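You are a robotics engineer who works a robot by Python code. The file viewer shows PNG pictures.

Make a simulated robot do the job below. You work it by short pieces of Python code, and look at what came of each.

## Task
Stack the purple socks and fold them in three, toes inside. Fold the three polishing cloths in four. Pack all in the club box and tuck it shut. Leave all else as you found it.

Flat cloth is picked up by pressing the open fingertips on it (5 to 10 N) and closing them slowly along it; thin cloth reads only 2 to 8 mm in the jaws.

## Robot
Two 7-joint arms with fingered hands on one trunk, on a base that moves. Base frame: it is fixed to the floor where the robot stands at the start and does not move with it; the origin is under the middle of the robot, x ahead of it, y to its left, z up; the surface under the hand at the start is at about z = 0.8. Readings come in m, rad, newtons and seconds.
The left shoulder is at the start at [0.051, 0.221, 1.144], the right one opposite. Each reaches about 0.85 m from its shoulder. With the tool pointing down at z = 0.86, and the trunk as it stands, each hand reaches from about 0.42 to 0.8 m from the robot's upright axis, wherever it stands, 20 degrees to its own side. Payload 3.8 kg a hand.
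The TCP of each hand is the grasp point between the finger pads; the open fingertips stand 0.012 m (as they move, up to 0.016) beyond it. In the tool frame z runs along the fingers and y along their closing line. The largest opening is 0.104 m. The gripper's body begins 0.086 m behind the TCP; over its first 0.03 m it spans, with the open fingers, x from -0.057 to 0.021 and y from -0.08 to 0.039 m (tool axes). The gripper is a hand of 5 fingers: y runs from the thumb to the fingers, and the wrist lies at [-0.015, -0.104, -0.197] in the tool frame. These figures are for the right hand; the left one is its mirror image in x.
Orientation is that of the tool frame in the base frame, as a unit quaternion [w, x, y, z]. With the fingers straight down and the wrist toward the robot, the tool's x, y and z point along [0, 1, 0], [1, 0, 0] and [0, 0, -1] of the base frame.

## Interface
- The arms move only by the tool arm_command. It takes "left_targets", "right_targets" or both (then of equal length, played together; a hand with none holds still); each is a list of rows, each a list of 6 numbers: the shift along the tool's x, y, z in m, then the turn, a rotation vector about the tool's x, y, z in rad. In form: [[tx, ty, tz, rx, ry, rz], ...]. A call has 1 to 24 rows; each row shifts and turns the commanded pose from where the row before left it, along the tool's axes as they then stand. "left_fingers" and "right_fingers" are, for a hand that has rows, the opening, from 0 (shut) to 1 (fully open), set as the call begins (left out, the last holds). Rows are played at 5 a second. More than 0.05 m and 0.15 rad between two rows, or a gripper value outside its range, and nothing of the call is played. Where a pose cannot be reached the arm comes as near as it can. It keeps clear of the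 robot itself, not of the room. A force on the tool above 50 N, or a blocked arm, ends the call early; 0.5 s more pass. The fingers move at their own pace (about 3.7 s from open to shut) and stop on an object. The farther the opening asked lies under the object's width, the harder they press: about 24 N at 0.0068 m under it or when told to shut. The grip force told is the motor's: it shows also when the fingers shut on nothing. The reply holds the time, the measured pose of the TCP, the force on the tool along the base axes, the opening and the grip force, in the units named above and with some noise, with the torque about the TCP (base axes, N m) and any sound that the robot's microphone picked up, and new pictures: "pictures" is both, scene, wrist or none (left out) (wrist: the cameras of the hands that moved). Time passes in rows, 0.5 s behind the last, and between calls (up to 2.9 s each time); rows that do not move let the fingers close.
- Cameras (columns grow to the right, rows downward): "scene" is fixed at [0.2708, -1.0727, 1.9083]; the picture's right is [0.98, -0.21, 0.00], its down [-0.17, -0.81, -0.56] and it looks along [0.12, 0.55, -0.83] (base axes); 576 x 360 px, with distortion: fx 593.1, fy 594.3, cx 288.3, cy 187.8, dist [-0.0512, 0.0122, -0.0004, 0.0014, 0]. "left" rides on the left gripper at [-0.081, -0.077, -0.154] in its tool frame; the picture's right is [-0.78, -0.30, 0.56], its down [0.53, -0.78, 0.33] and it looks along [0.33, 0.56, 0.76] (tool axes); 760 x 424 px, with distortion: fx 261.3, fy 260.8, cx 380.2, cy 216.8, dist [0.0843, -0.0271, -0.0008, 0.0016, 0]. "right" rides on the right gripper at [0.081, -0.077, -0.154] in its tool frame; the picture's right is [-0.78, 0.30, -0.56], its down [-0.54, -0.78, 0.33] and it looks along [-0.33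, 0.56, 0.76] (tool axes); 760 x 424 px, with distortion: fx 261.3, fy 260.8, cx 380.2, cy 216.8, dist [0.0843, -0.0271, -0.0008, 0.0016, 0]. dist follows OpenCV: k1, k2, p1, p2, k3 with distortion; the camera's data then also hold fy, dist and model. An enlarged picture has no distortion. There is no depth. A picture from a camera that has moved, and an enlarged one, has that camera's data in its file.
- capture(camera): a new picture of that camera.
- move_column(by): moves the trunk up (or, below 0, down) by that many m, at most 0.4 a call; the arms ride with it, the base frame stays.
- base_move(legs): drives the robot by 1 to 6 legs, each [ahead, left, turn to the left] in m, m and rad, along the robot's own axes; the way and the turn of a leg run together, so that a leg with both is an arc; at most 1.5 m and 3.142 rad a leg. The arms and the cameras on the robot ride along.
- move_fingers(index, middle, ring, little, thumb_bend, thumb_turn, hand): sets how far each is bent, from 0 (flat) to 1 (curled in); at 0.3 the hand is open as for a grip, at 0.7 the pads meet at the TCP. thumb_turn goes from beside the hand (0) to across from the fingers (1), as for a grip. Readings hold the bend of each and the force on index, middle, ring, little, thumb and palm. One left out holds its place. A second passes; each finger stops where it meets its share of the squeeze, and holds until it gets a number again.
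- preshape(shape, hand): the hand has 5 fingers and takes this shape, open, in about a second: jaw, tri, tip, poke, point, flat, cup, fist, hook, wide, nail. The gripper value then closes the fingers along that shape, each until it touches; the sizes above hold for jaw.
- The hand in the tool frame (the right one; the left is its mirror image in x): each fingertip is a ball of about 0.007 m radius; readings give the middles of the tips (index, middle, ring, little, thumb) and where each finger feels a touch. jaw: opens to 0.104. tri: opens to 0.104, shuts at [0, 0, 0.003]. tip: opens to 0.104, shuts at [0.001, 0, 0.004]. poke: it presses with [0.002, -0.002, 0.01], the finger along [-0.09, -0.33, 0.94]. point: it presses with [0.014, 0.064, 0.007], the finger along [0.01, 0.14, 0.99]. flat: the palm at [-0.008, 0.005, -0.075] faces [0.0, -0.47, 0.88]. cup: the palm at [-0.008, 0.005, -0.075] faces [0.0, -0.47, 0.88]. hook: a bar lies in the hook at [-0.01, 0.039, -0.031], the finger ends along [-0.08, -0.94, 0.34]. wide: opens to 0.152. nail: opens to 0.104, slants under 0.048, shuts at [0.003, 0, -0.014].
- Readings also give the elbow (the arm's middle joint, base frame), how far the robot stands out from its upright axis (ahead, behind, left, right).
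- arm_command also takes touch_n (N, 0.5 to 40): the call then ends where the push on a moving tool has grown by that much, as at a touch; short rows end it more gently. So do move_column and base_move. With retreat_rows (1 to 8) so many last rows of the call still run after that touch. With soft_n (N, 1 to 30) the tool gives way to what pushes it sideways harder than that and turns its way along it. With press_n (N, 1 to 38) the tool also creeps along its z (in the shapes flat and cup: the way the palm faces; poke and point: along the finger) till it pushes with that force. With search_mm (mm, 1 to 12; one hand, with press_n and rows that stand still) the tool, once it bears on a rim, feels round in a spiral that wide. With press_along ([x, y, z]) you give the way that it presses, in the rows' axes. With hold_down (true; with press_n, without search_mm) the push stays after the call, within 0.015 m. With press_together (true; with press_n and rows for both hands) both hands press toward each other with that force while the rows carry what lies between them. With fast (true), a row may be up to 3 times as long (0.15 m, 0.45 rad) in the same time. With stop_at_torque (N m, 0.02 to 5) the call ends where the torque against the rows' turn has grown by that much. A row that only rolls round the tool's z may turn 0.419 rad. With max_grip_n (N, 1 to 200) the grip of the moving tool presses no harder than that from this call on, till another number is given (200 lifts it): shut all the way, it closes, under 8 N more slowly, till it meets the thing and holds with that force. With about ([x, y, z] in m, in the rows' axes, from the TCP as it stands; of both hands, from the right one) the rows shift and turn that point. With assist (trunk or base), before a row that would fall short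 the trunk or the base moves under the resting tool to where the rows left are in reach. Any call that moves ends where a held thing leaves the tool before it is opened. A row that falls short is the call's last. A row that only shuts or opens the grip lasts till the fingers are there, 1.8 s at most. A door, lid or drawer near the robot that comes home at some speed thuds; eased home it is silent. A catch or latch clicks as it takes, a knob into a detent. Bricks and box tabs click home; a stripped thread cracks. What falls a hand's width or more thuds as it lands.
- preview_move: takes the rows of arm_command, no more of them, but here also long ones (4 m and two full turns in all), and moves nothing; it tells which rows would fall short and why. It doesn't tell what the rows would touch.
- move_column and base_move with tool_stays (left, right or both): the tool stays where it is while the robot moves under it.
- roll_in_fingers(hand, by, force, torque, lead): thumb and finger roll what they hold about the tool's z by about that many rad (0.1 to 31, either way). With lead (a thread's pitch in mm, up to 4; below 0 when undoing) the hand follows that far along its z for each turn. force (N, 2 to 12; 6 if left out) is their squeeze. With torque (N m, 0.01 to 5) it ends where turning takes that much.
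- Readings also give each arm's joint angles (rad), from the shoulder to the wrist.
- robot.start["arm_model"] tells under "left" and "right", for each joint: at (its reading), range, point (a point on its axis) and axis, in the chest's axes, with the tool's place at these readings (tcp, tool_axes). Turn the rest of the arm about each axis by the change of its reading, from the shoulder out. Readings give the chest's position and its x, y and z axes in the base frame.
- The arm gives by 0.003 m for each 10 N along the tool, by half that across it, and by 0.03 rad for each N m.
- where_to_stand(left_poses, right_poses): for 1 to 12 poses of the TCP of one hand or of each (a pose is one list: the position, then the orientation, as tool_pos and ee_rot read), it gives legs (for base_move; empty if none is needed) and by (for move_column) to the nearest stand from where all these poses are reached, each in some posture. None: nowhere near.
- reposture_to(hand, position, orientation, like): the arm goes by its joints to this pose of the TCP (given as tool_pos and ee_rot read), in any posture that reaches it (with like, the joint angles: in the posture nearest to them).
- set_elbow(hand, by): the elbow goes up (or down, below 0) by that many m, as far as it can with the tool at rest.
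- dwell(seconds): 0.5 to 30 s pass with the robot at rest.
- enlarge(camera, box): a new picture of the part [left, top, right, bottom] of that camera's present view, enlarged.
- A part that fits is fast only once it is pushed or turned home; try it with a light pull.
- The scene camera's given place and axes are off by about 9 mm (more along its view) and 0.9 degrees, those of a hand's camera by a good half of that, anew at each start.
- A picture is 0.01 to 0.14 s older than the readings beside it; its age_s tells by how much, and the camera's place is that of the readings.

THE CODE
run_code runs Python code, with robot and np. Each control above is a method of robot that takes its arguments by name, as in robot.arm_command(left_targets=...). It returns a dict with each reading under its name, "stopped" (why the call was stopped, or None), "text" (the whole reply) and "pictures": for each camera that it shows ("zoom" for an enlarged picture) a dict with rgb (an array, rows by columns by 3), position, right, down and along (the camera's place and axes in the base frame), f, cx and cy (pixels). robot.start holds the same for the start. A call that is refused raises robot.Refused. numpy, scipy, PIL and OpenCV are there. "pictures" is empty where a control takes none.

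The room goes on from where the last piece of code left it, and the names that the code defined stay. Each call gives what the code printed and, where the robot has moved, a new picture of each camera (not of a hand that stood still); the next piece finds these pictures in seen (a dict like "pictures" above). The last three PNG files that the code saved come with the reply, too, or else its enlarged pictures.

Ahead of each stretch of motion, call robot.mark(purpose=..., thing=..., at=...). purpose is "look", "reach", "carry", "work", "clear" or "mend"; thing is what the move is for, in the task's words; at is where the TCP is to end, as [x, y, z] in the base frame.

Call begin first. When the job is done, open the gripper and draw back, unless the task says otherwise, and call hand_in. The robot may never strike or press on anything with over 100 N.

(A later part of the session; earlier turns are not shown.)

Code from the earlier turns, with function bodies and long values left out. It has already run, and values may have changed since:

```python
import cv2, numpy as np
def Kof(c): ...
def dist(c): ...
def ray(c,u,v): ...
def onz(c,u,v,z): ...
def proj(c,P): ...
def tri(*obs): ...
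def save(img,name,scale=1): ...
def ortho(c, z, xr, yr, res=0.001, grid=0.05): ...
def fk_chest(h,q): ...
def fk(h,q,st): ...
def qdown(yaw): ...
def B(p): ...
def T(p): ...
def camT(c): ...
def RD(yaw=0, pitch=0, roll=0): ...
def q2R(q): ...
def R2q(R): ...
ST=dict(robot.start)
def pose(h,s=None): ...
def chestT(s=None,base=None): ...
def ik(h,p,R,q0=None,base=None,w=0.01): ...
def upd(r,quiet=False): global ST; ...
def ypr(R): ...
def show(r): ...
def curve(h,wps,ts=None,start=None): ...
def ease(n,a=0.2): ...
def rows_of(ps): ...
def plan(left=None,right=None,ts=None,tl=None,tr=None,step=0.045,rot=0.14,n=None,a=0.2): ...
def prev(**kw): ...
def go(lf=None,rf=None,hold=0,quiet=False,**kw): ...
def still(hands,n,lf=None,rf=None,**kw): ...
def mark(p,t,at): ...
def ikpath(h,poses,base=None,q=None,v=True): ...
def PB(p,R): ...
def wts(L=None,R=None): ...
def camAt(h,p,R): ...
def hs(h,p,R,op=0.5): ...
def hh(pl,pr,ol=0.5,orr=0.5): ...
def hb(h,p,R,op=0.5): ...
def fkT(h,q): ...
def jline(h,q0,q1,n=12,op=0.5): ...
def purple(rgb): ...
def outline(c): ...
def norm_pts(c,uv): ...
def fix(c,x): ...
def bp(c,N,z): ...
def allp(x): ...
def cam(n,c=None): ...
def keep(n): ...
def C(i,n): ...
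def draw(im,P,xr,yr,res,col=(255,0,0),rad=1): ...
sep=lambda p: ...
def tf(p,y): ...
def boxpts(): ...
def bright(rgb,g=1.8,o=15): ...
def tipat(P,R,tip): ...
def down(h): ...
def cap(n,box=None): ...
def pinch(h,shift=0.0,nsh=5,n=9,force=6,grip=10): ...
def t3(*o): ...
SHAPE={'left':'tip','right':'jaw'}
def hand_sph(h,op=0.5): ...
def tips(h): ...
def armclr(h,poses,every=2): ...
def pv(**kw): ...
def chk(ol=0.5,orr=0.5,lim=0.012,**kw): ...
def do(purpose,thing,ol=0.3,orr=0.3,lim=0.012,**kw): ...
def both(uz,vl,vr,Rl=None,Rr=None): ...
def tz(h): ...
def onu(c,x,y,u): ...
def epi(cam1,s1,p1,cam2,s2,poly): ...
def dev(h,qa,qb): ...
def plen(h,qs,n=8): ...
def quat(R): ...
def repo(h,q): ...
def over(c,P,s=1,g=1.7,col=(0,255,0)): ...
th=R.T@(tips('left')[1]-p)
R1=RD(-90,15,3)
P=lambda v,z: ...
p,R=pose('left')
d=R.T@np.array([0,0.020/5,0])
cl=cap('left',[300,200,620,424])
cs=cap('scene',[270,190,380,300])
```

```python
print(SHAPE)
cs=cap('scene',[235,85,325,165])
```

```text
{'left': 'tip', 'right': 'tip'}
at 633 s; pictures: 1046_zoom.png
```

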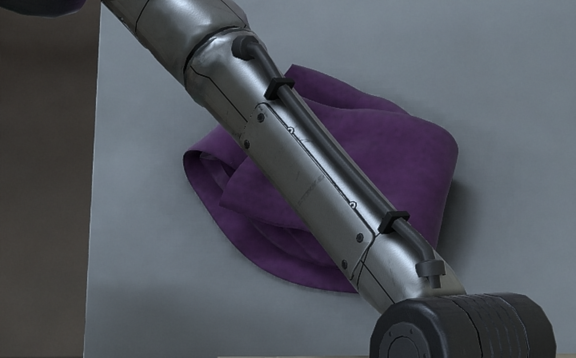

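```python
W=[(np.array([0.520,-0.474,0.875]),RD(-90,14,3)),(np.array([0.505,-0.42,0.965]),RD(-92,10,2)),(np.array([0.48,-0.27,0.99]),RD(-100,5,0)),(np.array([0.468,-0.12,0.97]),RD(-108,0,0)),(np.array([0.468,-0.082,0.90]),RD(-110,0,0)),(np.array([0.468,-0.082,0.815]),RD(-110,0,0))]
_=ikpath('left',W)
print(robot.start['arm_model']['left'])
```

```text
left [ 0.52  -0.474  0.875] [-90.  14.   3.] err 0.0000 0.000 [ 1.03  0.62 -1.17  1.82  1.52 -0.89 -0.67] elb [ 0.34 -0.05  1.02] wr [ 0.52 -0.32  1.04]
left [ 0.505 -0.42   0.965] [-92.  10.   2.] err 0.0000 0.000 [ 1.16  0.76 -1.06  1.97  1.67 -1.1  -0.59] elb [ 0.34 -0.02  1.07] wr [ 0.52 -0.28  1.14]
left [ 0.48 -0.27  0.99] [-100.    5.    0.] err 0.0000 0.000 [ 1.13  1.12 -0.91  2.01  2.01 -1.37 -0.95] elb [0.27 0.05 1.11] wr [ 0.52 -0.15  1.18]
left [ 0.468 -0.12   0.97 ] [-108.   -0.    0.] err 0.0000 0.000 [ 1.06  1.39 -0.89  1.86  2.13 -1.57 -1.43] elb [0.2  0.08 1.14] wr [ 0.51 -0.03  1.17]
left [ 0.468 -0.082  0.9  ] [-110.   -0.    0.] err 0.0000 0.000 [ 0.96  1.4  -0.97  1.75  2.09 -1.51 -1.66] elb [0.2  0.08 1.13] wr [0.52 0.01 1.1 ]
left [ 0.468 -0.082  0.815] [-110.   -0.    0.] err 0.0000 0.000 [ 0.85  1.32 -1.05  1.65  2.01 -1.38 -1.78] elb [0.21 0.08 1.11] wr [0.52 0.01 1.01]
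{'at': [1.61338, 0.33702, -1.51495, 2.04291, 0.84317, -1.70711, 1.63572], 'range': [[-1.15192, 2.96706], [-0.40143, 2.56563], [-2.56563, 2.56563], [0.03491, 2.51327], [-2.86234, 2.86234], [-2.00713, 2.00713], [-3.00197, 3.00197]], 'point': [[0.0397, 0.1522, 0.0002], [0.0397, 0.2212, 0.0002], [0.1224, 0.2502, 0.0037], [0.3248, 0.2899, 0.0141], [0.3396, 0.1821, 0.0207], [0.309, -0.0386, 0.0305], [0.3484, -0.0382, -0.0079]], 'axis': [[0.0, -1.0, 0.0001], [-0.0428, 0.0001, 0.9991], [-0.9429, -0.3306, -0.0404], [0.0612, -0.0528, -0.9967], [0.1373, 0.9896, -0.044], [-0.6976, 0.0651, -0.7135], [-0.7153, -0.007, 0.6988]], 'slides': [False, False, False, False, False, False, False], 'tcp': [0.4421, -0.0521, -0.1488], 'tool_axes': [[-0.0049, 1.0, 0.005], [0.9886, 0.0041, 0.1508], [0.1507, 0.0057, -0.9886]]}
at 633 s; pictures: none, as the robot has not moved
```

```python
r=do('clear','pink polishing cloth',ol=0.31,orr=0.18,lim=0.006,left=[(np.array([0.522,-0.478,0.85]),RD(-90,14,3)),(np.array([0.512,-0.45,0.93]),RD(-91,11,2)),(np.array([0.50,-0.39,0.975]),RD(-94,8,1))],step=0.035,pictures='none')
r=do('reach','purple socks',ol=1.0,orr=0.18,lim=0.01,left=[(np.array([0.48,-0.26,0.985]),RD(-100,5,0)),(np.array([0.468,-0.13,0.965]),RD(-107,1,0)),(np.array([0.468,-0.082,0.925]),RD(-110,0,0))],lf=1.0)
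cs=cap('scene',[270,190,380,300]); cr=cap('right',[260,95,390,225])
```

```text
hand-hand 0.235 | box L 0.013 R 0.119 | min z L 0.810 R 1.092 | arm {'left': (0.034, array([ 1.18,  0.82, -1.03,  1.98,  1.75, -1.18, -0.65]))}
7 rows: every row is in reach
t 634.4 stopped: None
  left [ 0.5003 -0.3889  0.974 ] [-94.1   8.2   0.9] F [ 1.  -1.1 -0.2] w 0.0328 g 0.0 ff [0.0, 0.1, 0.0, 0.1, 0.0, 0.1]
  right [ 0.5008 -0.7203  1.1044] [ 95.    5.  -18.1] F [-0.2  0.6 -0.2] w 0.0196 g 0.0 ff [0.1, 0.0, 0.1, 0.0, 0.0, 0.0]
  > left joints allow a turn about the tool's z of: [2.618, -3.142]
hand-hand 0.260 | box L 0.042 R 0.119 | min z L 0.913 R 1.092 | arm {'left': (0.057, array([ 0.98,  1.42, -0.93,  1.77,  2.11, -1.56, -1.62]))}
10 rows: every row is in reach
t 636.8 stopped: None
  left [ 0.4679 -0.0818  0.9251] [-110.2    0.1   -0.1] F [ 0.7 -1.1  0. ] w 0.098 g 0.0 ff [0.1, 0.0, 0.1, 0.0, 0.1, 0.1]
  right [ 0.5007 -0.7201  1.1046] [ 95.    5.  -18.1] F [-0.2  0.7 -0.3] w 0.0196 g 0.1 ff [0.1, 0.0, 0.1, 0.0, 0.0, 0.0]
  > left joints allow a turn about the tool's z of: [1.745, -1.396]
at 637 s; pictures: scene, left, 1051_zoom.png, 1052_zoom.png
```

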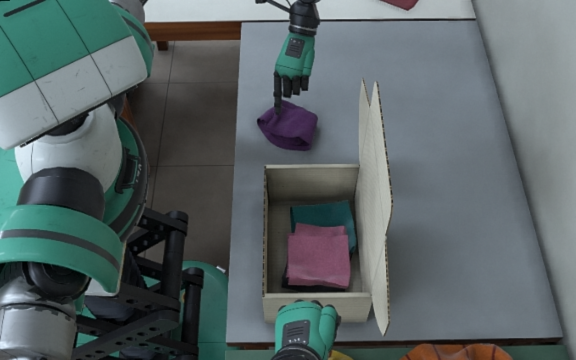

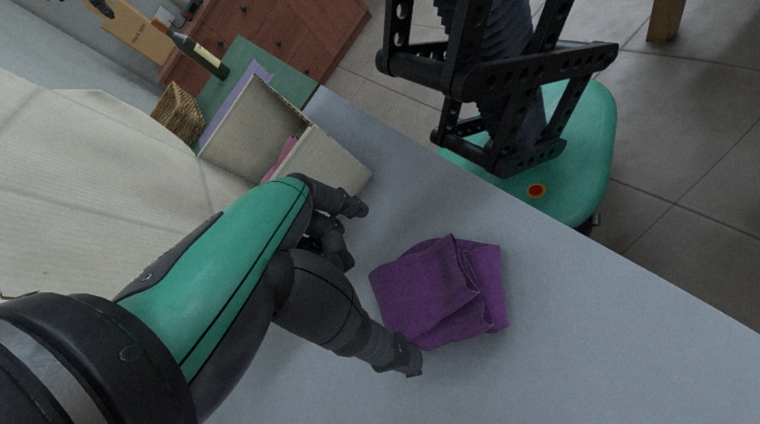

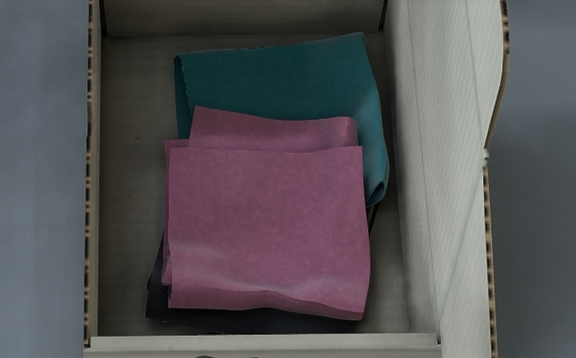

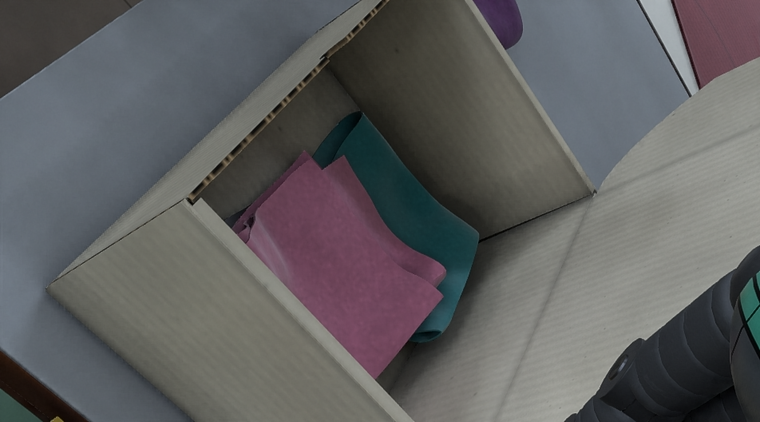

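```python
print('teal far-left',t3((cs,1,363,34),(cr,1,479,236)),'teal near-left',t3((cs,1,177,54),(cr,1,360,112)))
print('grey',onz(cs,148,318,0.81),onz(cs,360,330,0.81))
cs=cap('scene',[245,90,335,160]); cl=cap('left',[350,215,530,365]); cr=cap('right',[320,40,400,130])
save(bright(cs['rgb'],1.9,10),'a.png',1.5);save(bright(cl['rgb'],1.9,10),'b.png',1.5);save(bright(cr['rgb'],1.9,10),'c.png',1.5)
```

```text
teal far-left (array([ 0.6003, -0.2973,  0.8123]), [0.002, 0.002]) teal near-left (array([ 0.4745, -0.3046,  0.8006]), [0.003, 0.003])
grey [ 0.4581 -0.5021  0.81  ] [ 0.5874 -0.511   0.81  ]
at 637 s; pictures: a.png, b.png, c.png
```

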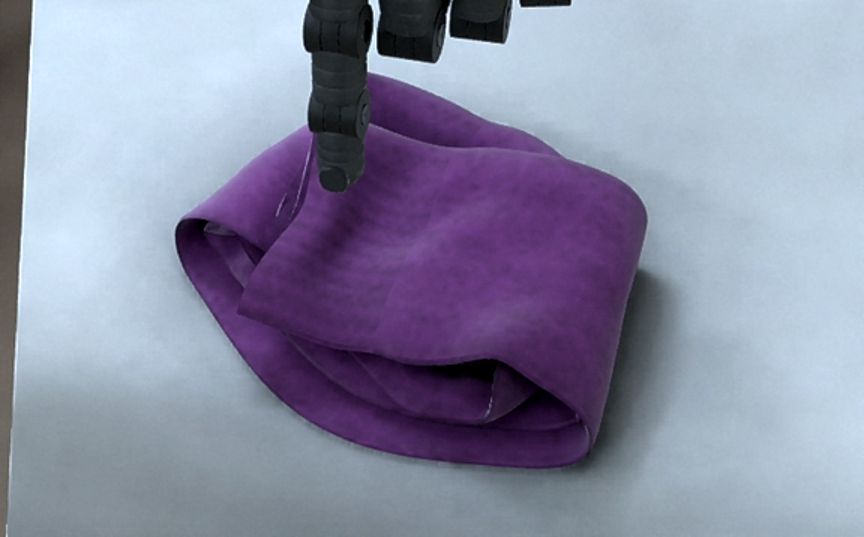

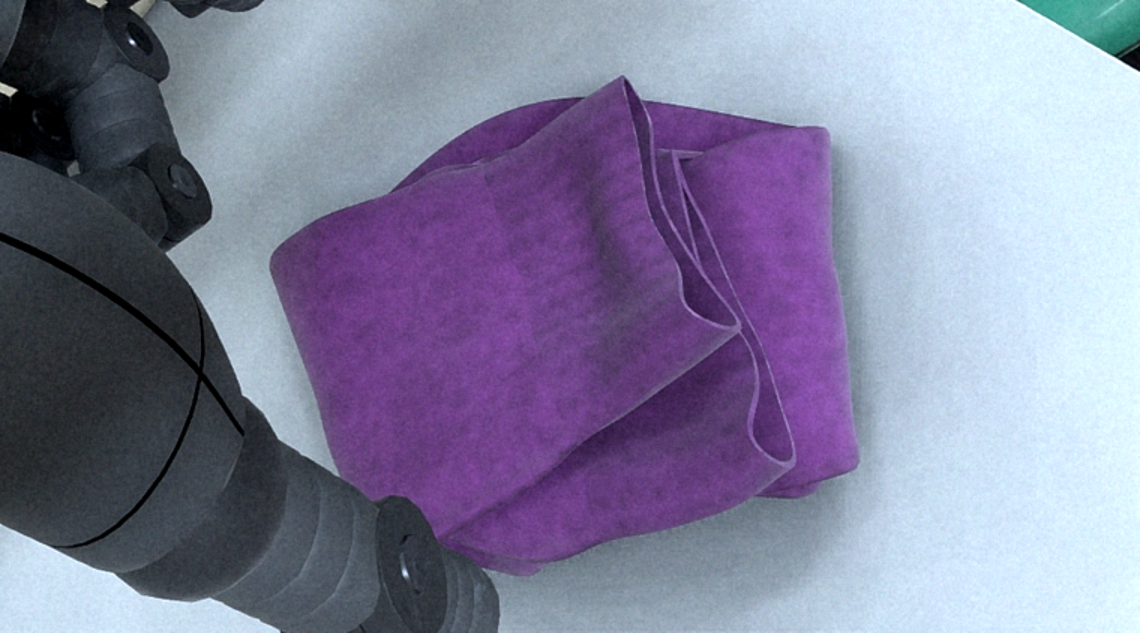

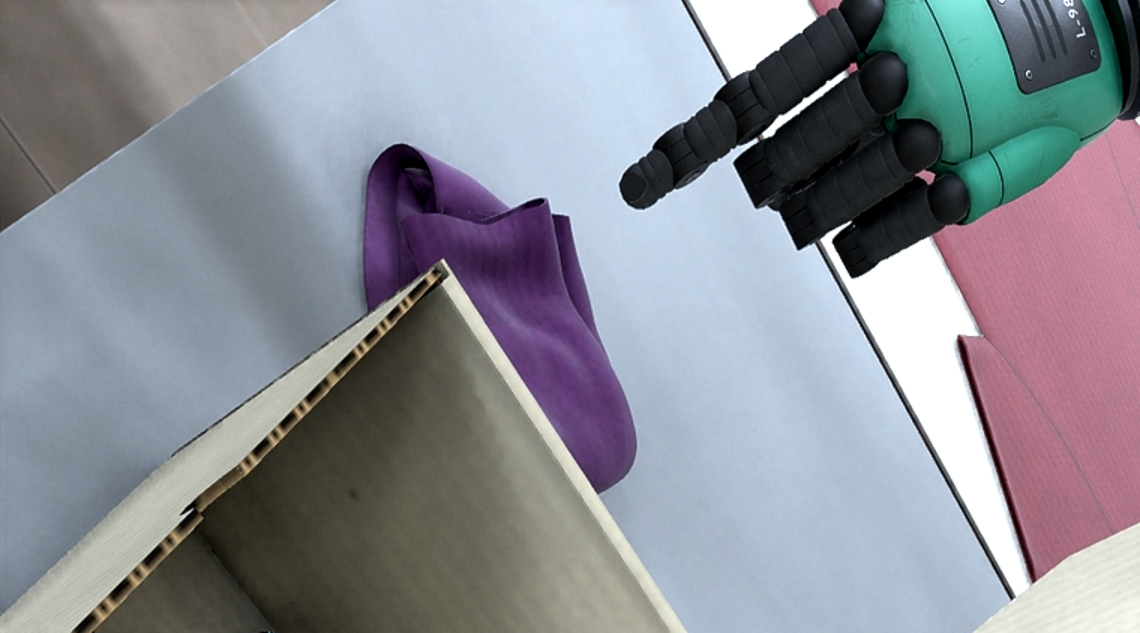

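```python
yd=np.array([np.cos(np.radians(-110)),np.sin(np.radians(-110)),0]); xd=np.array([-yd[1],yd[0],0]); c0=np.array([0.468,-0.082,0])
def loc(p): return np.round([(p-c0)@xd,(p-c0)@yd,p[2]],3)
for q in [(230,325),(300,410),(400,450),(500,465),(580,462)]: print('right bottom',loc(onz(cs,q[0]/1.5,q[1]/1.5,0.802)))
for q in [(400,185),(480,120),(560,98),(700,108),(800,125)]: print('right bottom L',loc(onz(cl,q[0]/1.5,q[1]/1.5,0.802)))
k=1.5
for n,o in [('top cuff right',((cs,k,238,313),(cl,k,623,77))),('top cuff left',((cs,k,372,122),(cl,k,740,328),(cr,k,548,199))),('inner cuff left',((cs,k,370,73),(cl,k,793,464),(cr,k,569,216))),('toe roll right',((cs,k,182,217),(cl,k,826,128),(cr,k,400,145))),('cuff roll right',((cs,k,598,415),(cl,k,272,255)))]:
    p,e=t3(*o);print(n,loc(p),e)
for q,z in [((700,508),0.825),((600,543),0.825),((530,575),0.81),((857,465),0.815),((800,496),0.803)]: print('left',loc(onz(cl,q[0]/1.5,q[1]/1.5,z)))
for q,z in [((450,103),0.825),((520,130),0.825),((560,155),0.825),((630,185),0.83),((647,220),0.825)]: print('left S',loc(onz(cs,q[0]/1.5,q[1]/1.5,z)))
print(tips('left'))
```

```text
right bottom [-0.046  0.034  0.802]
right bottom [-0.013  0.058  0.802]
right bottom [0.021 0.062 0.802]
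right bottom [0.051 0.057 0.802]
right bottom [0.074 0.048 0.802]
right bottom L [0.034 0.055 0.802]
right bottom L [0.004 0.059 0.802]
right bottom L [-0.019  0.052  0.802]
right bottom L [-0.05   0.03   0.802]
right bottom L [-0.068  0.014  0.802]
top cuff right [-0.039  0.041  0.819] [0.0001, 0.0001]
top cuff left [-0.035 -0.029  0.832] [0.013, 0.0036, 0.0096]
inner cuff left [-0.036 -0.053  0.827] [0.0049, 0.0022, 0.0065]
toe roll right [-0.075  0.008  0.807] [0.0055, 0.0028, 0.0065]
cuff roll right [0.074 0.046 0.821] [0.004, 0.004]
left [-0.012 -0.053  0.825]
left [ 0.011 -0.052  0.825]
left [ 0.036 -0.05   0.81 ]
left [-0.042 -0.056  0.815]
left [-0.027 -0.056  0.803]
left S [-0.005 -0.056  0.825]
left S [ 0.019 -0.053  0.825]
left S [ 0.035 -0.047  0.825]
left S [ 0.06  -0.039  0.83 ]
left S [ 0.068 -0.031  0.825]
[[ 0.4479 -0.1367  0.9232]
 [ 0.4882 -0.0249  0.9249]]
at 637 s; pictures: none, as the robot has not moved
```

```python
mark('reach','purple socks',np.array([0.469,-0.085,0.815]))
r=upd(robot.preshape(shape='wide',hand='left')); SHAPE['left']='wide'
p,R=pose('left')
print([k for k in ST if 'left' in k])
```

```text
t 637.7 stopped: None
  left [ 0.4678 -0.0819  0.9254] [-110.1    0.    -0.1] F [ 0.5 -1.1  0. ] w 0.1504 g 0.0 ff [0.0, 0.1, 0.0, 0.1, 0.0, 0.0]
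  right [ 0.5006 -0.7201  1.1046] [ 95.    5.  -18.1] F [-0.2  0.6 -0.2] w 0.0196 g 0.0 ff [0.0, 0.0, 0.0, 0.1, 0.1, 0.1]
['left_tool_pos', 'left_ee_rot', 'left_force', 'left_moment', 'left_grip_width', 'left_grasp_force', 'left_shape', 'left_bend', 'left_finger forces', 'left_fingertips', 'left_joint angles', 'left_elbow', 'trunk travel left (down, up)', "left joints allow a turn about the tool's z of", 'left_mean force', 'left_touch', 'stopped in row 10 (left hand)']
at 638 s; pictures: scene, left
```

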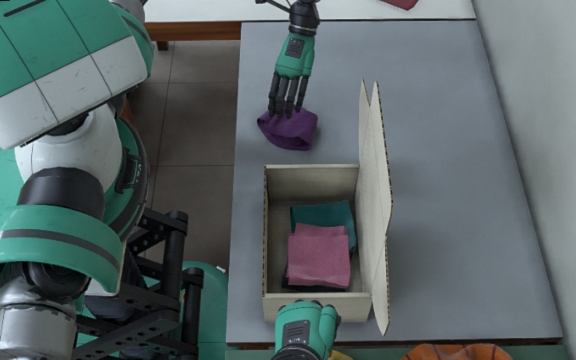

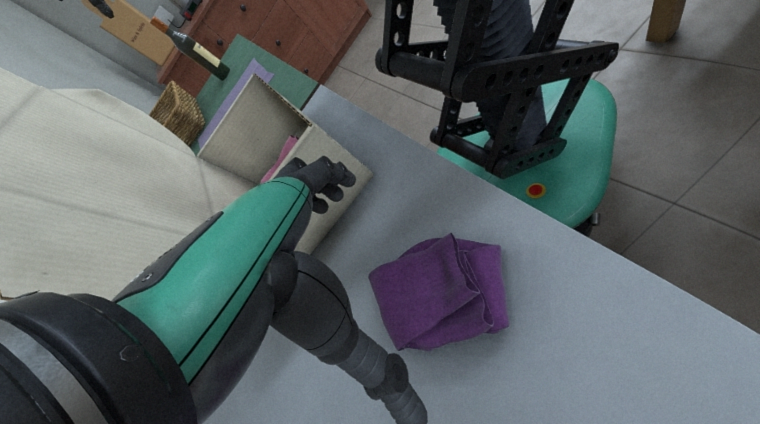

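```python
print(np.array(ST['left_fingertips']))
pc=c0+0.003*xd+0.002*yd
R0=RD(-110,0,0)
mark('reach','purple socks',pc+[0,0,0.815])
r=go(left=[(pc+[0,0,0.87],R0),(pc+[0,0,0.818],R0)],lf=0.875,step=0.03)
print(np.array(ST['left_fingertips'])); print(tips('left'))
cs=cap('scene',[245,90,335,160]); cl=cap('left',[290,150,610,400]); cr=cap('right',[320,40,400,130])
```

```text
[[-0.006   0.0819 -0.0133]
 [ 0.0114  0.08   -0.0117]
 [ 0.0287  0.0792 -0.0143]
 [ 0.046   0.0678 -0.0291]
 [ 0.0001 -0.0823 -0.0144]]
t 639.2 stopped: None
  left [ 0.4708 -0.0851  0.8185] [-110.2    0.2    0.1] F [ 0.7 -0.8 -0.2] w 0.133 g 0.0 ff [0.0, 0.1, 0.0, 0.2, 0.1, 0.0]
  right [ 0.5006 -0.7201  1.1046] [ 95.    5.  -18.1] F [-0.2  0.6 -0.3] w 0.0196 g 0.0 ff [0.0, 0.0, 0.0, 0.0, 0.0, 0.0]
  > left joints allow a turn about the tool's z of: [1.745, -1.222]
[[-0.006   0.0643 -0.0024]
 [ 0.0111  0.0699 -0.005 ]
 [ 0.0269  0.074  -0.0083]
 [ 0.0428  0.0699 -0.0298]
 [-0.0002 -0.0658 -0.0017]]
[[ 0.443  -0.1434  0.8211]
 [ 0.4933 -0.0233  0.8199]]
at 639 s; pictures: scene, left, 1060_zoom.png, 1061_zoom.png, 1062_zoom.png
```

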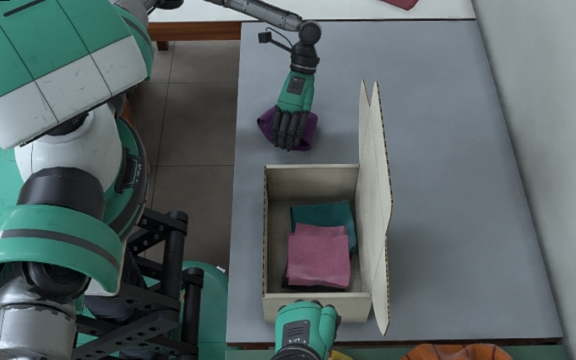

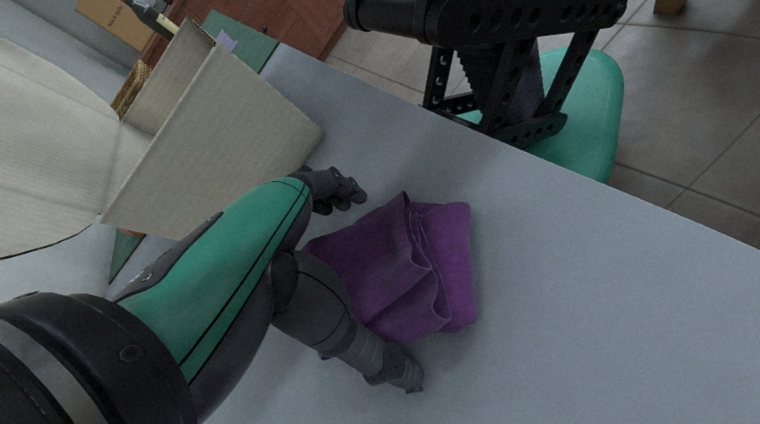

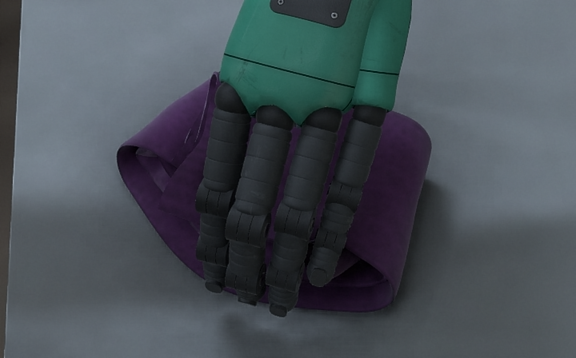

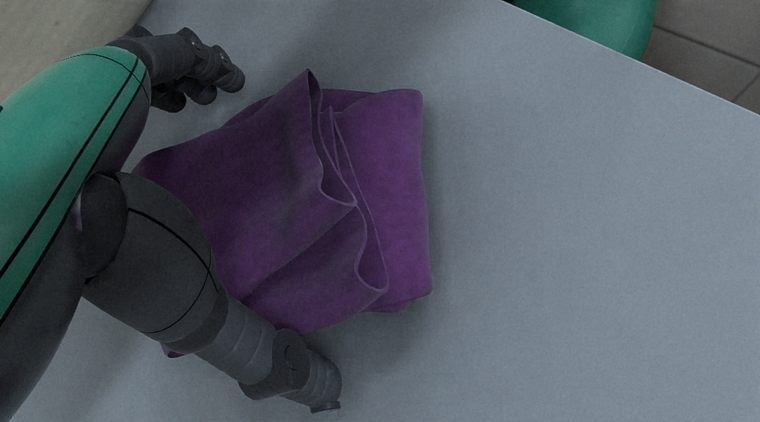

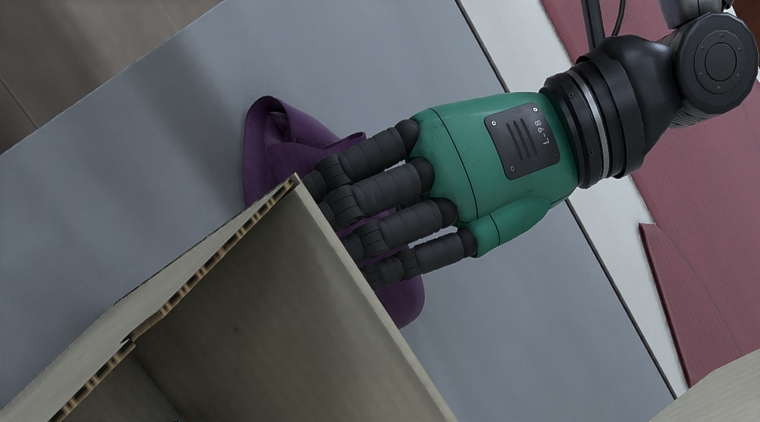

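```python
pc=c0+0.003*xd+0.004*yd
r=go(left=[(pc+[0,0,0.803],R0)],step=0.004,touch_n=3)
print(tips('left'))
mark('reach','purple socks',pc+[0,0,0.815])
r=still(['left'],8,lf=0.47,press_n=3,press_along=down('left'))
print(np.array(ST['left_fingertips'])); print(tips('left'))
cs=cap('scene',[245,90,335,160]); cl=cap('left',[290,150,610,400]); cr=cap('right',[320,40,400,130])
```

```text
t 640.5 stopped: None
  left [ 0.4696 -0.0864  0.8035] [-109.8   -0.1    0.2] F [ 0.8 -0.4  1.7] w 0.1336 g 0.0 ff [0.1, 1.7, 0.0, 0.0, 0.0, 0.0]
  right [ 0.5005 -0.7202  1.1047] [ 95.    5.  -18.1] F [-0.2  0.6 -0.2] w 0.0196 g 0.2 ff [0.0, 0.0, 0.0, 0.1, 0.0, 0.1]
  > left joints allow a turn about the tool's z of: [1.745, -1.222]
[[ 0.4392 -0.1527  0.8103]
 [ 0.4946 -0.0168  0.8101]]
t 644.0 stopped: None
  left [ 0.4695 -0.0875  0.8141] [-109.8   -0.3    0.2] F [ 0.9 -1.6  2.6] w 0.0464 g 1.0 ff [1.8, 0.2, 0.1, 0.0, 0.0, 0.0]
  right [ 0.5003 -0.7205  1.1047] [ 95.    5.  -18.1] F [-0.4  0.5 -0.5] w 0.0196 g 0.1 ff [0.0, 0.0, 0.0, 0.0, 0.0, 0.1]
  > left joints allow a turn about the tool's z of: [1.745, -1.222]
[[-0.0052  0.0272  0.0034]
 [ 0.0103  0.0329  0.0039]
 [ 0.0268  0.0256 -0.0001]
 [ 0.0429  0.026  -0.0122]
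 [-0.0002 -0.0303  0.0033]]
[[ 0.4554 -0.1113  0.8106]
 [ 0.4796 -0.0589  0.8109]]
at 644 s; pictures: scene, left, 1066_zoom.png, 1067_zoom.png, 1068_zoom.png
```

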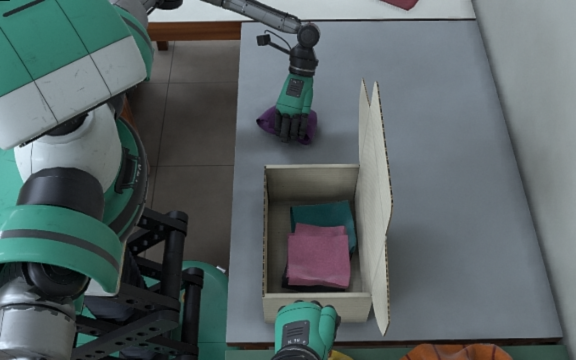

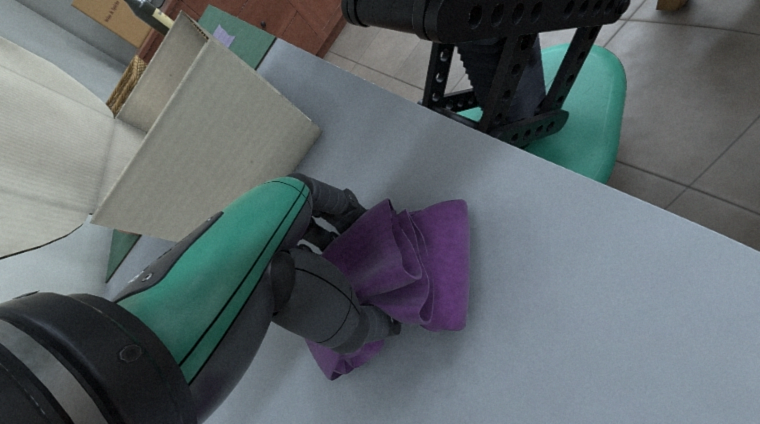

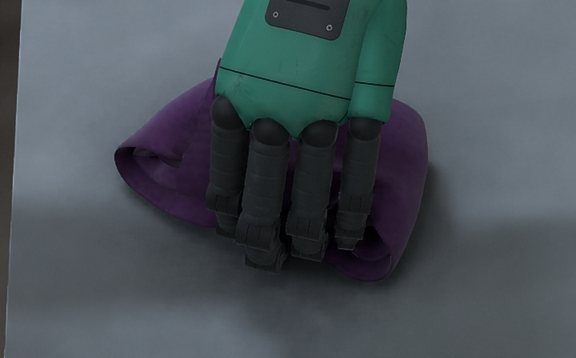

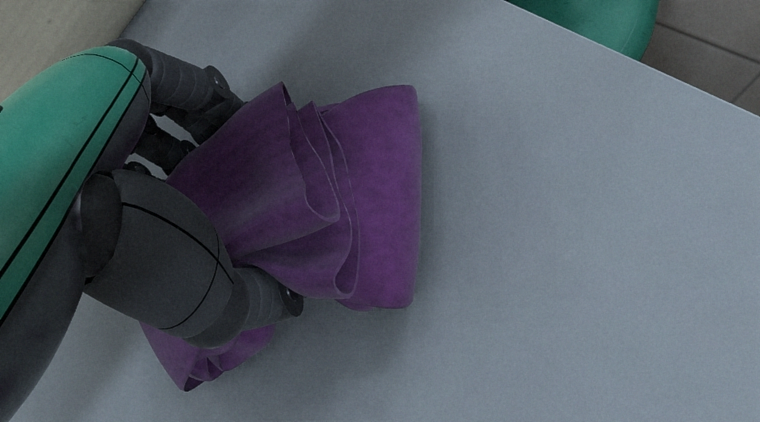

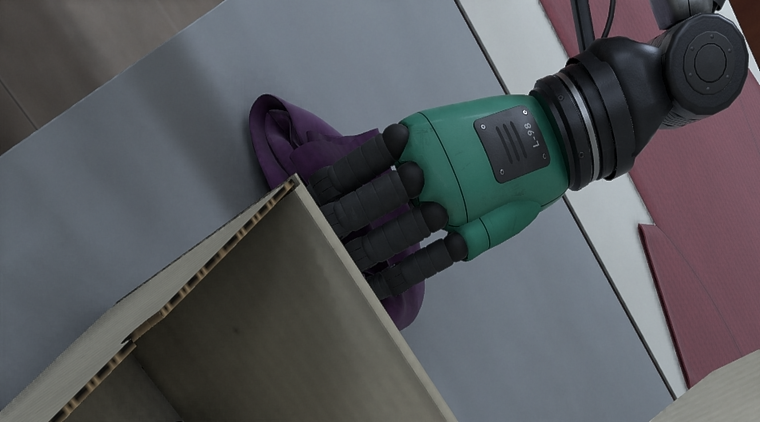

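```python
p,R=pose('left')
mark('carry','purple socks',np.array([0.52,-0.42,0.86]))
r=go(left=[(p+[0,0,0.045],R0)],step=0.012)
print(np.array(ST['left_fingertips']))
cs=cap('scene',[240,80,340,165]); cl=cap('left',[290,150,610,400]); cr=cap('right',[320,40,400,130])
```

```text
t 645.5 stopped: None
  left [ 0.4694 -0.0862  0.8573] [-109.8    0.1   -0.3] F [ 0.7 -0.9 -0.3] w 0.0452 g 0.5 ff [0.1, 0.0, 0.0, 0.0, 0.1, 0.0]
  right [ 0.5006 -0.7201  1.1047] [ 95.    5.  -18.1] F [-0.4  0.5 -0.6] w 0.0196 g 0.1 ff [0.1, 0.0, 0.0, 0.0, 0.1, 0.0]
  > left joints allow a turn about the tool's z of: [1.745, -1.222]
[[-0.0061  0.0255  0.0042]
 [ 0.0103  0.0329  0.0039]
 [ 0.0267  0.0236 -0.0005]
 [ 0.0429  0.026  -0.0122]
 [ 0.0005 -0.031   0.0035]]
at 646 s; pictures: scene, left, 1071_zoom.png, 1072_zoom.png, 1073_zoom.png
```

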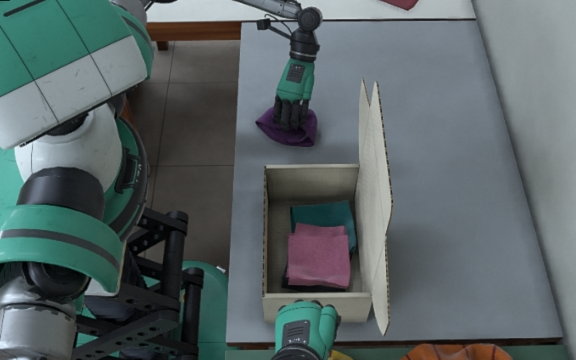

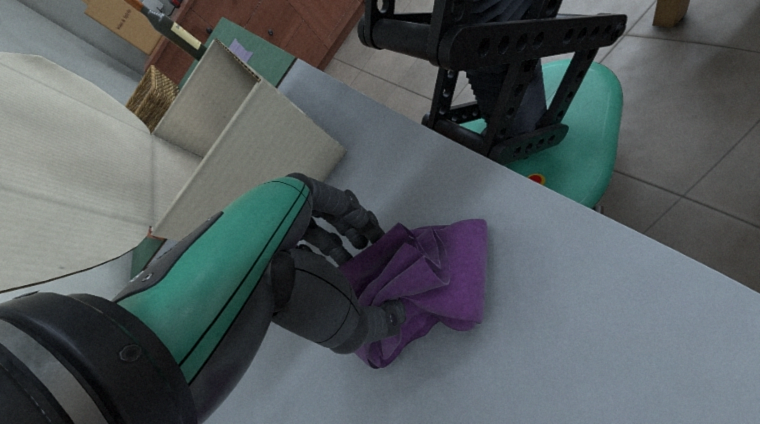

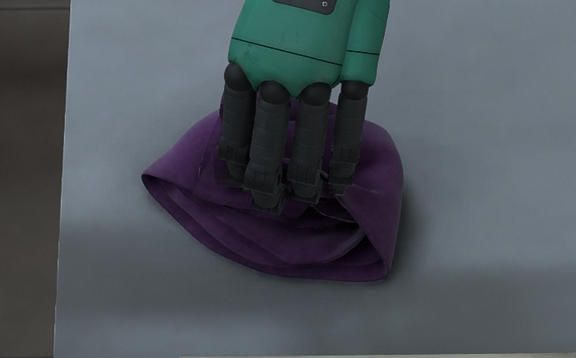

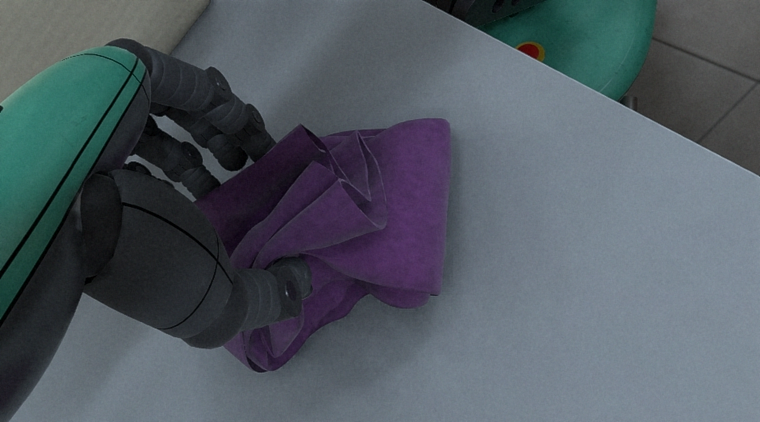

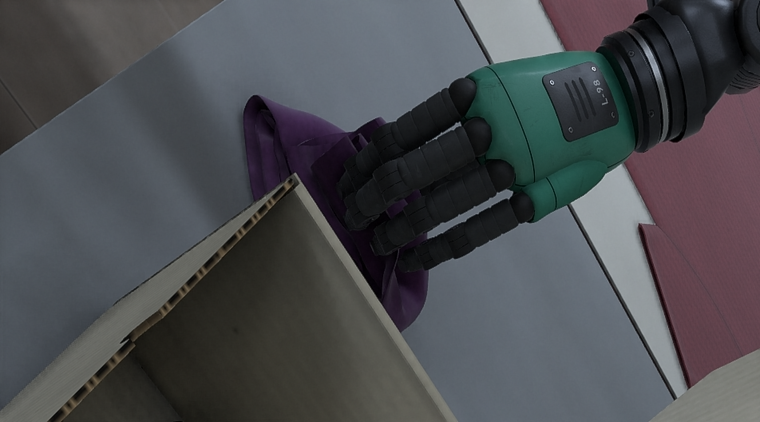

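```python
mark('mend','purple socks',pc+[0,0,0.815])
r=go(left=[(pc+[0,0,0.826],R0)],step=0.012)
r=still(['left'],5,lf=0.85)
print(np.array(ST['left_fingertips']))
cs=cap('scene',[240,80,340,165]); cl=cap('left',[290,150,610,400]); cr=cap('right',[320,40,400,130])
```

```text
t 646.5 stopped: None
  left [ 0.4693 -0.0874  0.826 ] [-110.3   -0.1    0.2] F [ 0.5 -0.5  0.1] w 0.0452 g 0.1 ff [0.1, 0.0, 0.0, 0.0, 0.1, 0.0]
  right [ 0.5007 -0.72    1.1046] [ 95.    5.  -18.1] F [-0.4  0.5 -0.6] w 0.0196 g 0.1 ff [0.0, 0.1, 0.0, 0.1, 0.0, 0.0]
  > left joints allow a turn about the tool's z of: [1.745, -1.222]
t 648.3 stopped: None
  left [ 0.4693 -0.0873  0.8264] [-110.3   -0.1    0.2] F [ 0.6 -0.5 -0.2] w 0.1296 g 0.0 ff [0.1, 0.1, 0.0, 0.1, 0.0, 0.1]
  right [ 0.5007 -0.7201  1.1046] [ 95.    5.  -18.1] F [-0.4  0.5 -0.5] w 0.0196 g 0.1 ff [0.1, 0.0, 0.1, 0.1, 0.1, 0.1]
  > left joints allow a turn about the tool's z of: [1.745, -1.222]
[[-0.0058  0.0716 -0.0042]
 [ 0.011   0.0727 -0.0033]
 [ 0.0283  0.0721 -0.0074]
 [ 0.0423  0.0668 -0.0271]
 [ 0.0008 -0.0723 -0.0048]]
at 648 s; pictures: scene, left, 1077_zoom.png, 1078_zoom.png, 1079_zoom.png
```

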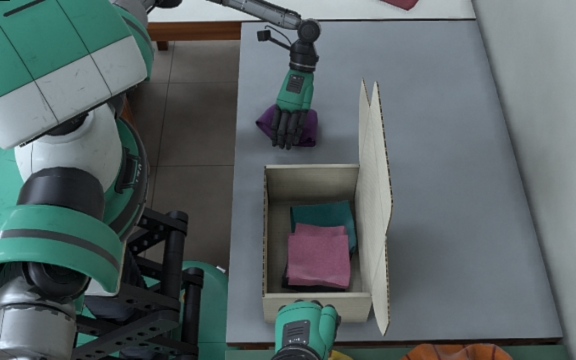

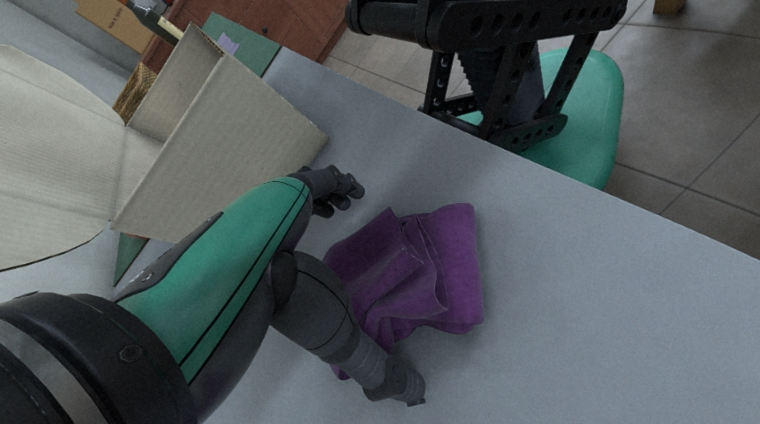

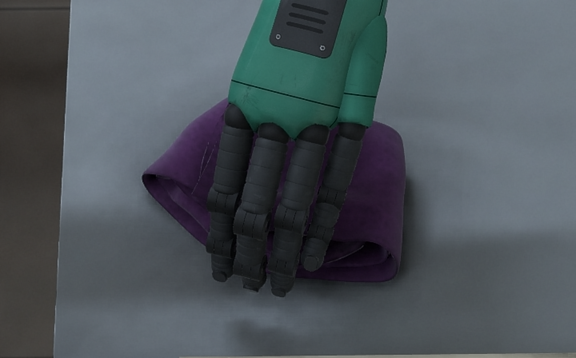

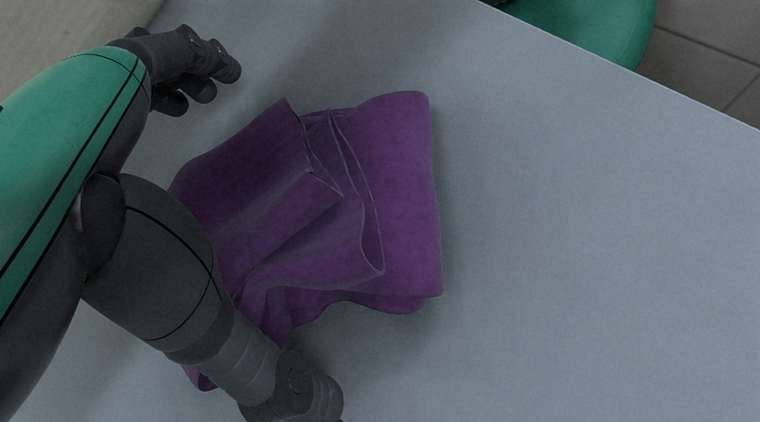

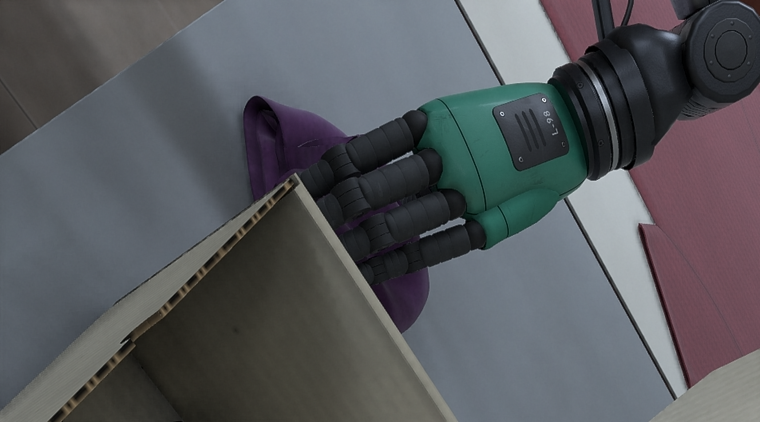

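```python
mark('reach','purple socks',pc+[0,0,0.815])
r=go(left=[(pc+[0,0,0.806],R0)],step=0.006,touch_n=3,lf=0.78)
print(tips('left'))
r=still(['left'],16,lf=0.0,press_n=4,press_along=down('left'),max_grip_n=14)
print(np.array(ST['left_fingertips'])); print(tips('left'))
cs=cap('scene',[240,80,340,165]); cl=cap('left',[290,150,610,400]); cr=cap('right',[320,40,400,130])
```

```text
t 650.0 stopped: stopped in row 5 (left hand): the force on the tool changed by as much as was asked; the commanded pose now lies on the row's line, as far along as the tool got
  left [ 0.4693 -0.0864  0.8091] [-109.9    0.2    0.2] F [ 0.7 -0.1  1.8] w 0.1186 g 0.1 ff [0.0, 1.8, 0.1, 0.1, 0.0, 0.0]
  right [ 0.5005 -0.7202  1.1047] [ 95.    5.  -18.1] F [-0.4  0.5 -0.5] w 0.0196 g 0.1 ff [0.0, 0.0, 0.0, 0.0, 0.0, 0.0]
  > left joints allow a turn about the tool's z of: [1.745, -1.222]
  > stopped in row 5 (left hand): the force on the tool changed by as much as was asked; the commanded pose now lies on the row's line, as far along as the tool got
[[ 0.4415 -0.146   0.8112]
 [ 0.4926 -0.024   0.8105]]
t 658.1 stopped: None
  left [ 0.4697 -0.0873  0.8148] [-109.8   -0.1    0.1] F [ 0.4 -0.6  4.3] w 0.0336 g 13.4 ff [0.0, 1.3, 0.0, 0.0, 0.0, 0.0]
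  right [ 0.5003 -0.7203  1.1047] [ 95.    5.  -18.1] F [-0.4  0.5 -0.6] w 0.0196 g 0.2 ff [0.0, 0.0, 0.1, 0.0, 0.0, 0.0]
  > left joints allow a turn about the tool's z of: [1.745, -1.222]
[[-0.0075  0.0057  0.0047]
 [ 0.0101  0.0515  0.0052]
 [ 0.0272  0.0238  0.0007]
 [ 0.042   0.0404 -0.0113]
 [ 0.     -0.0187  0.0021]]
[[ 0.4607 -0.0901  0.8101]
 [ 0.4761 -0.0697  0.8127]]
at 658 s; pictures: scene, left, 1083_zoom.png, 1084_zoom.png, 1085_zoom.png
```

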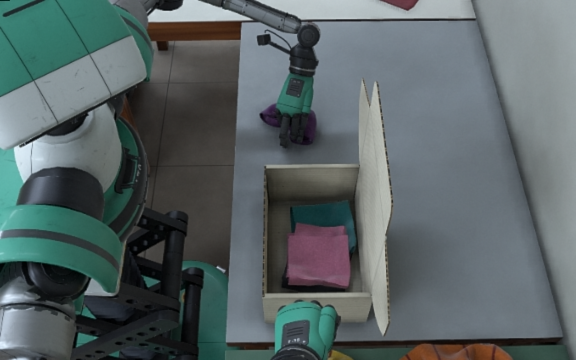

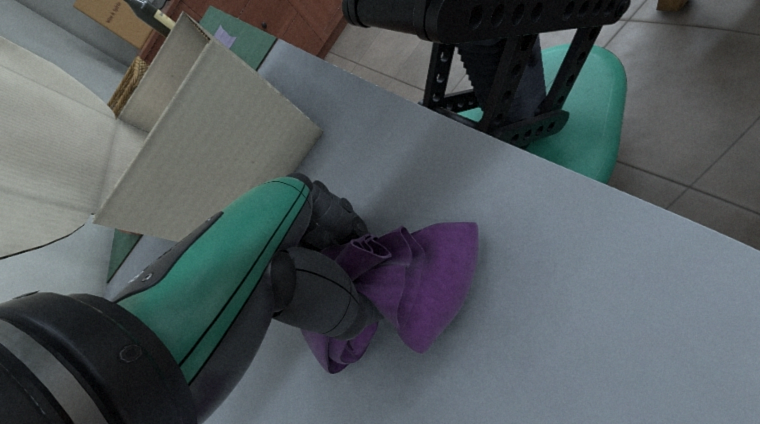

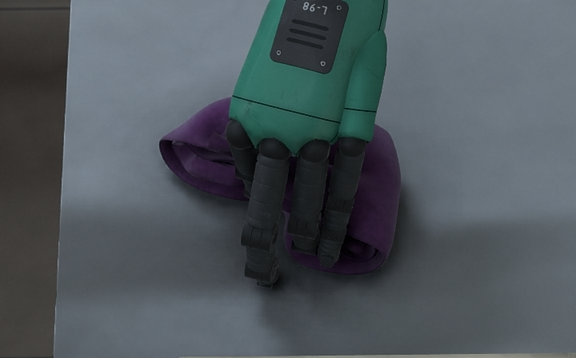

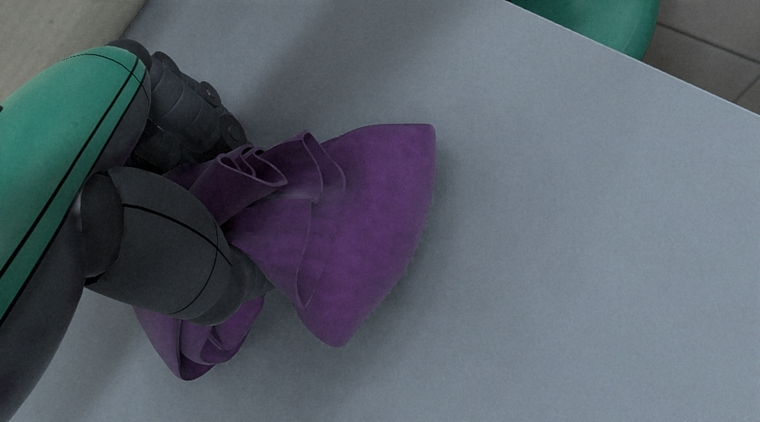

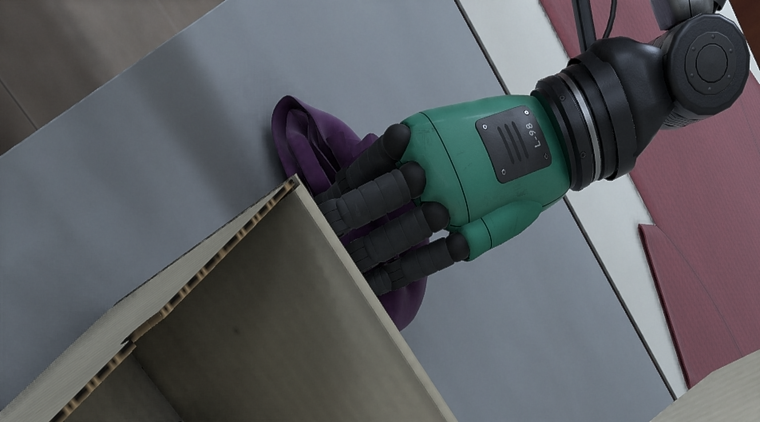

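```python
p,R=pose('left')
mark('carry','purple socks',np.array([0.52,-0.42,0.86]))
r=go(left=[(p+[0,0,0.055],R0)],step=0.012)
print(np.array(ST['left_fingertips']))
cs=cap('scene',[240,80,340,165]); cl=cap('left',[290,150,610,400]); cr=cap('right',[320,40,400,130])
```

```text
t 659.6 stopped: None
  left [ 0.4697 -0.0868  0.8681] [-109.8   -0.3    0. ] F [ 0.7 -0.7 -0.4] w 0.0332 g 13.8 ff [0.1, 0.1, 0.0, 0.0, 0.0, 0.1]
  right [ 0.5006 -0.7201  1.1047] [ 95.    5.  -18.1] F [-0.4  0.4 -0.4] w 0.0196 g 0.0 ff [0.1, 0.0, 0.0, 0.0, 0.1, 0.1]
  > left joints allow a turn about the tool's z of: [1.745, -1.222]
[[-0.0075  0.0057  0.0047]
 [ 0.0101  0.0515  0.0052]
 [ 0.0272  0.0238  0.0007]
 [ 0.042   0.0404 -0.0113]
 [ 0.     -0.0187  0.0021]]
at 660 s; pictures: scene, left, 1088_zoom.png, 1089_zoom.png, 1090_zoom.png
```

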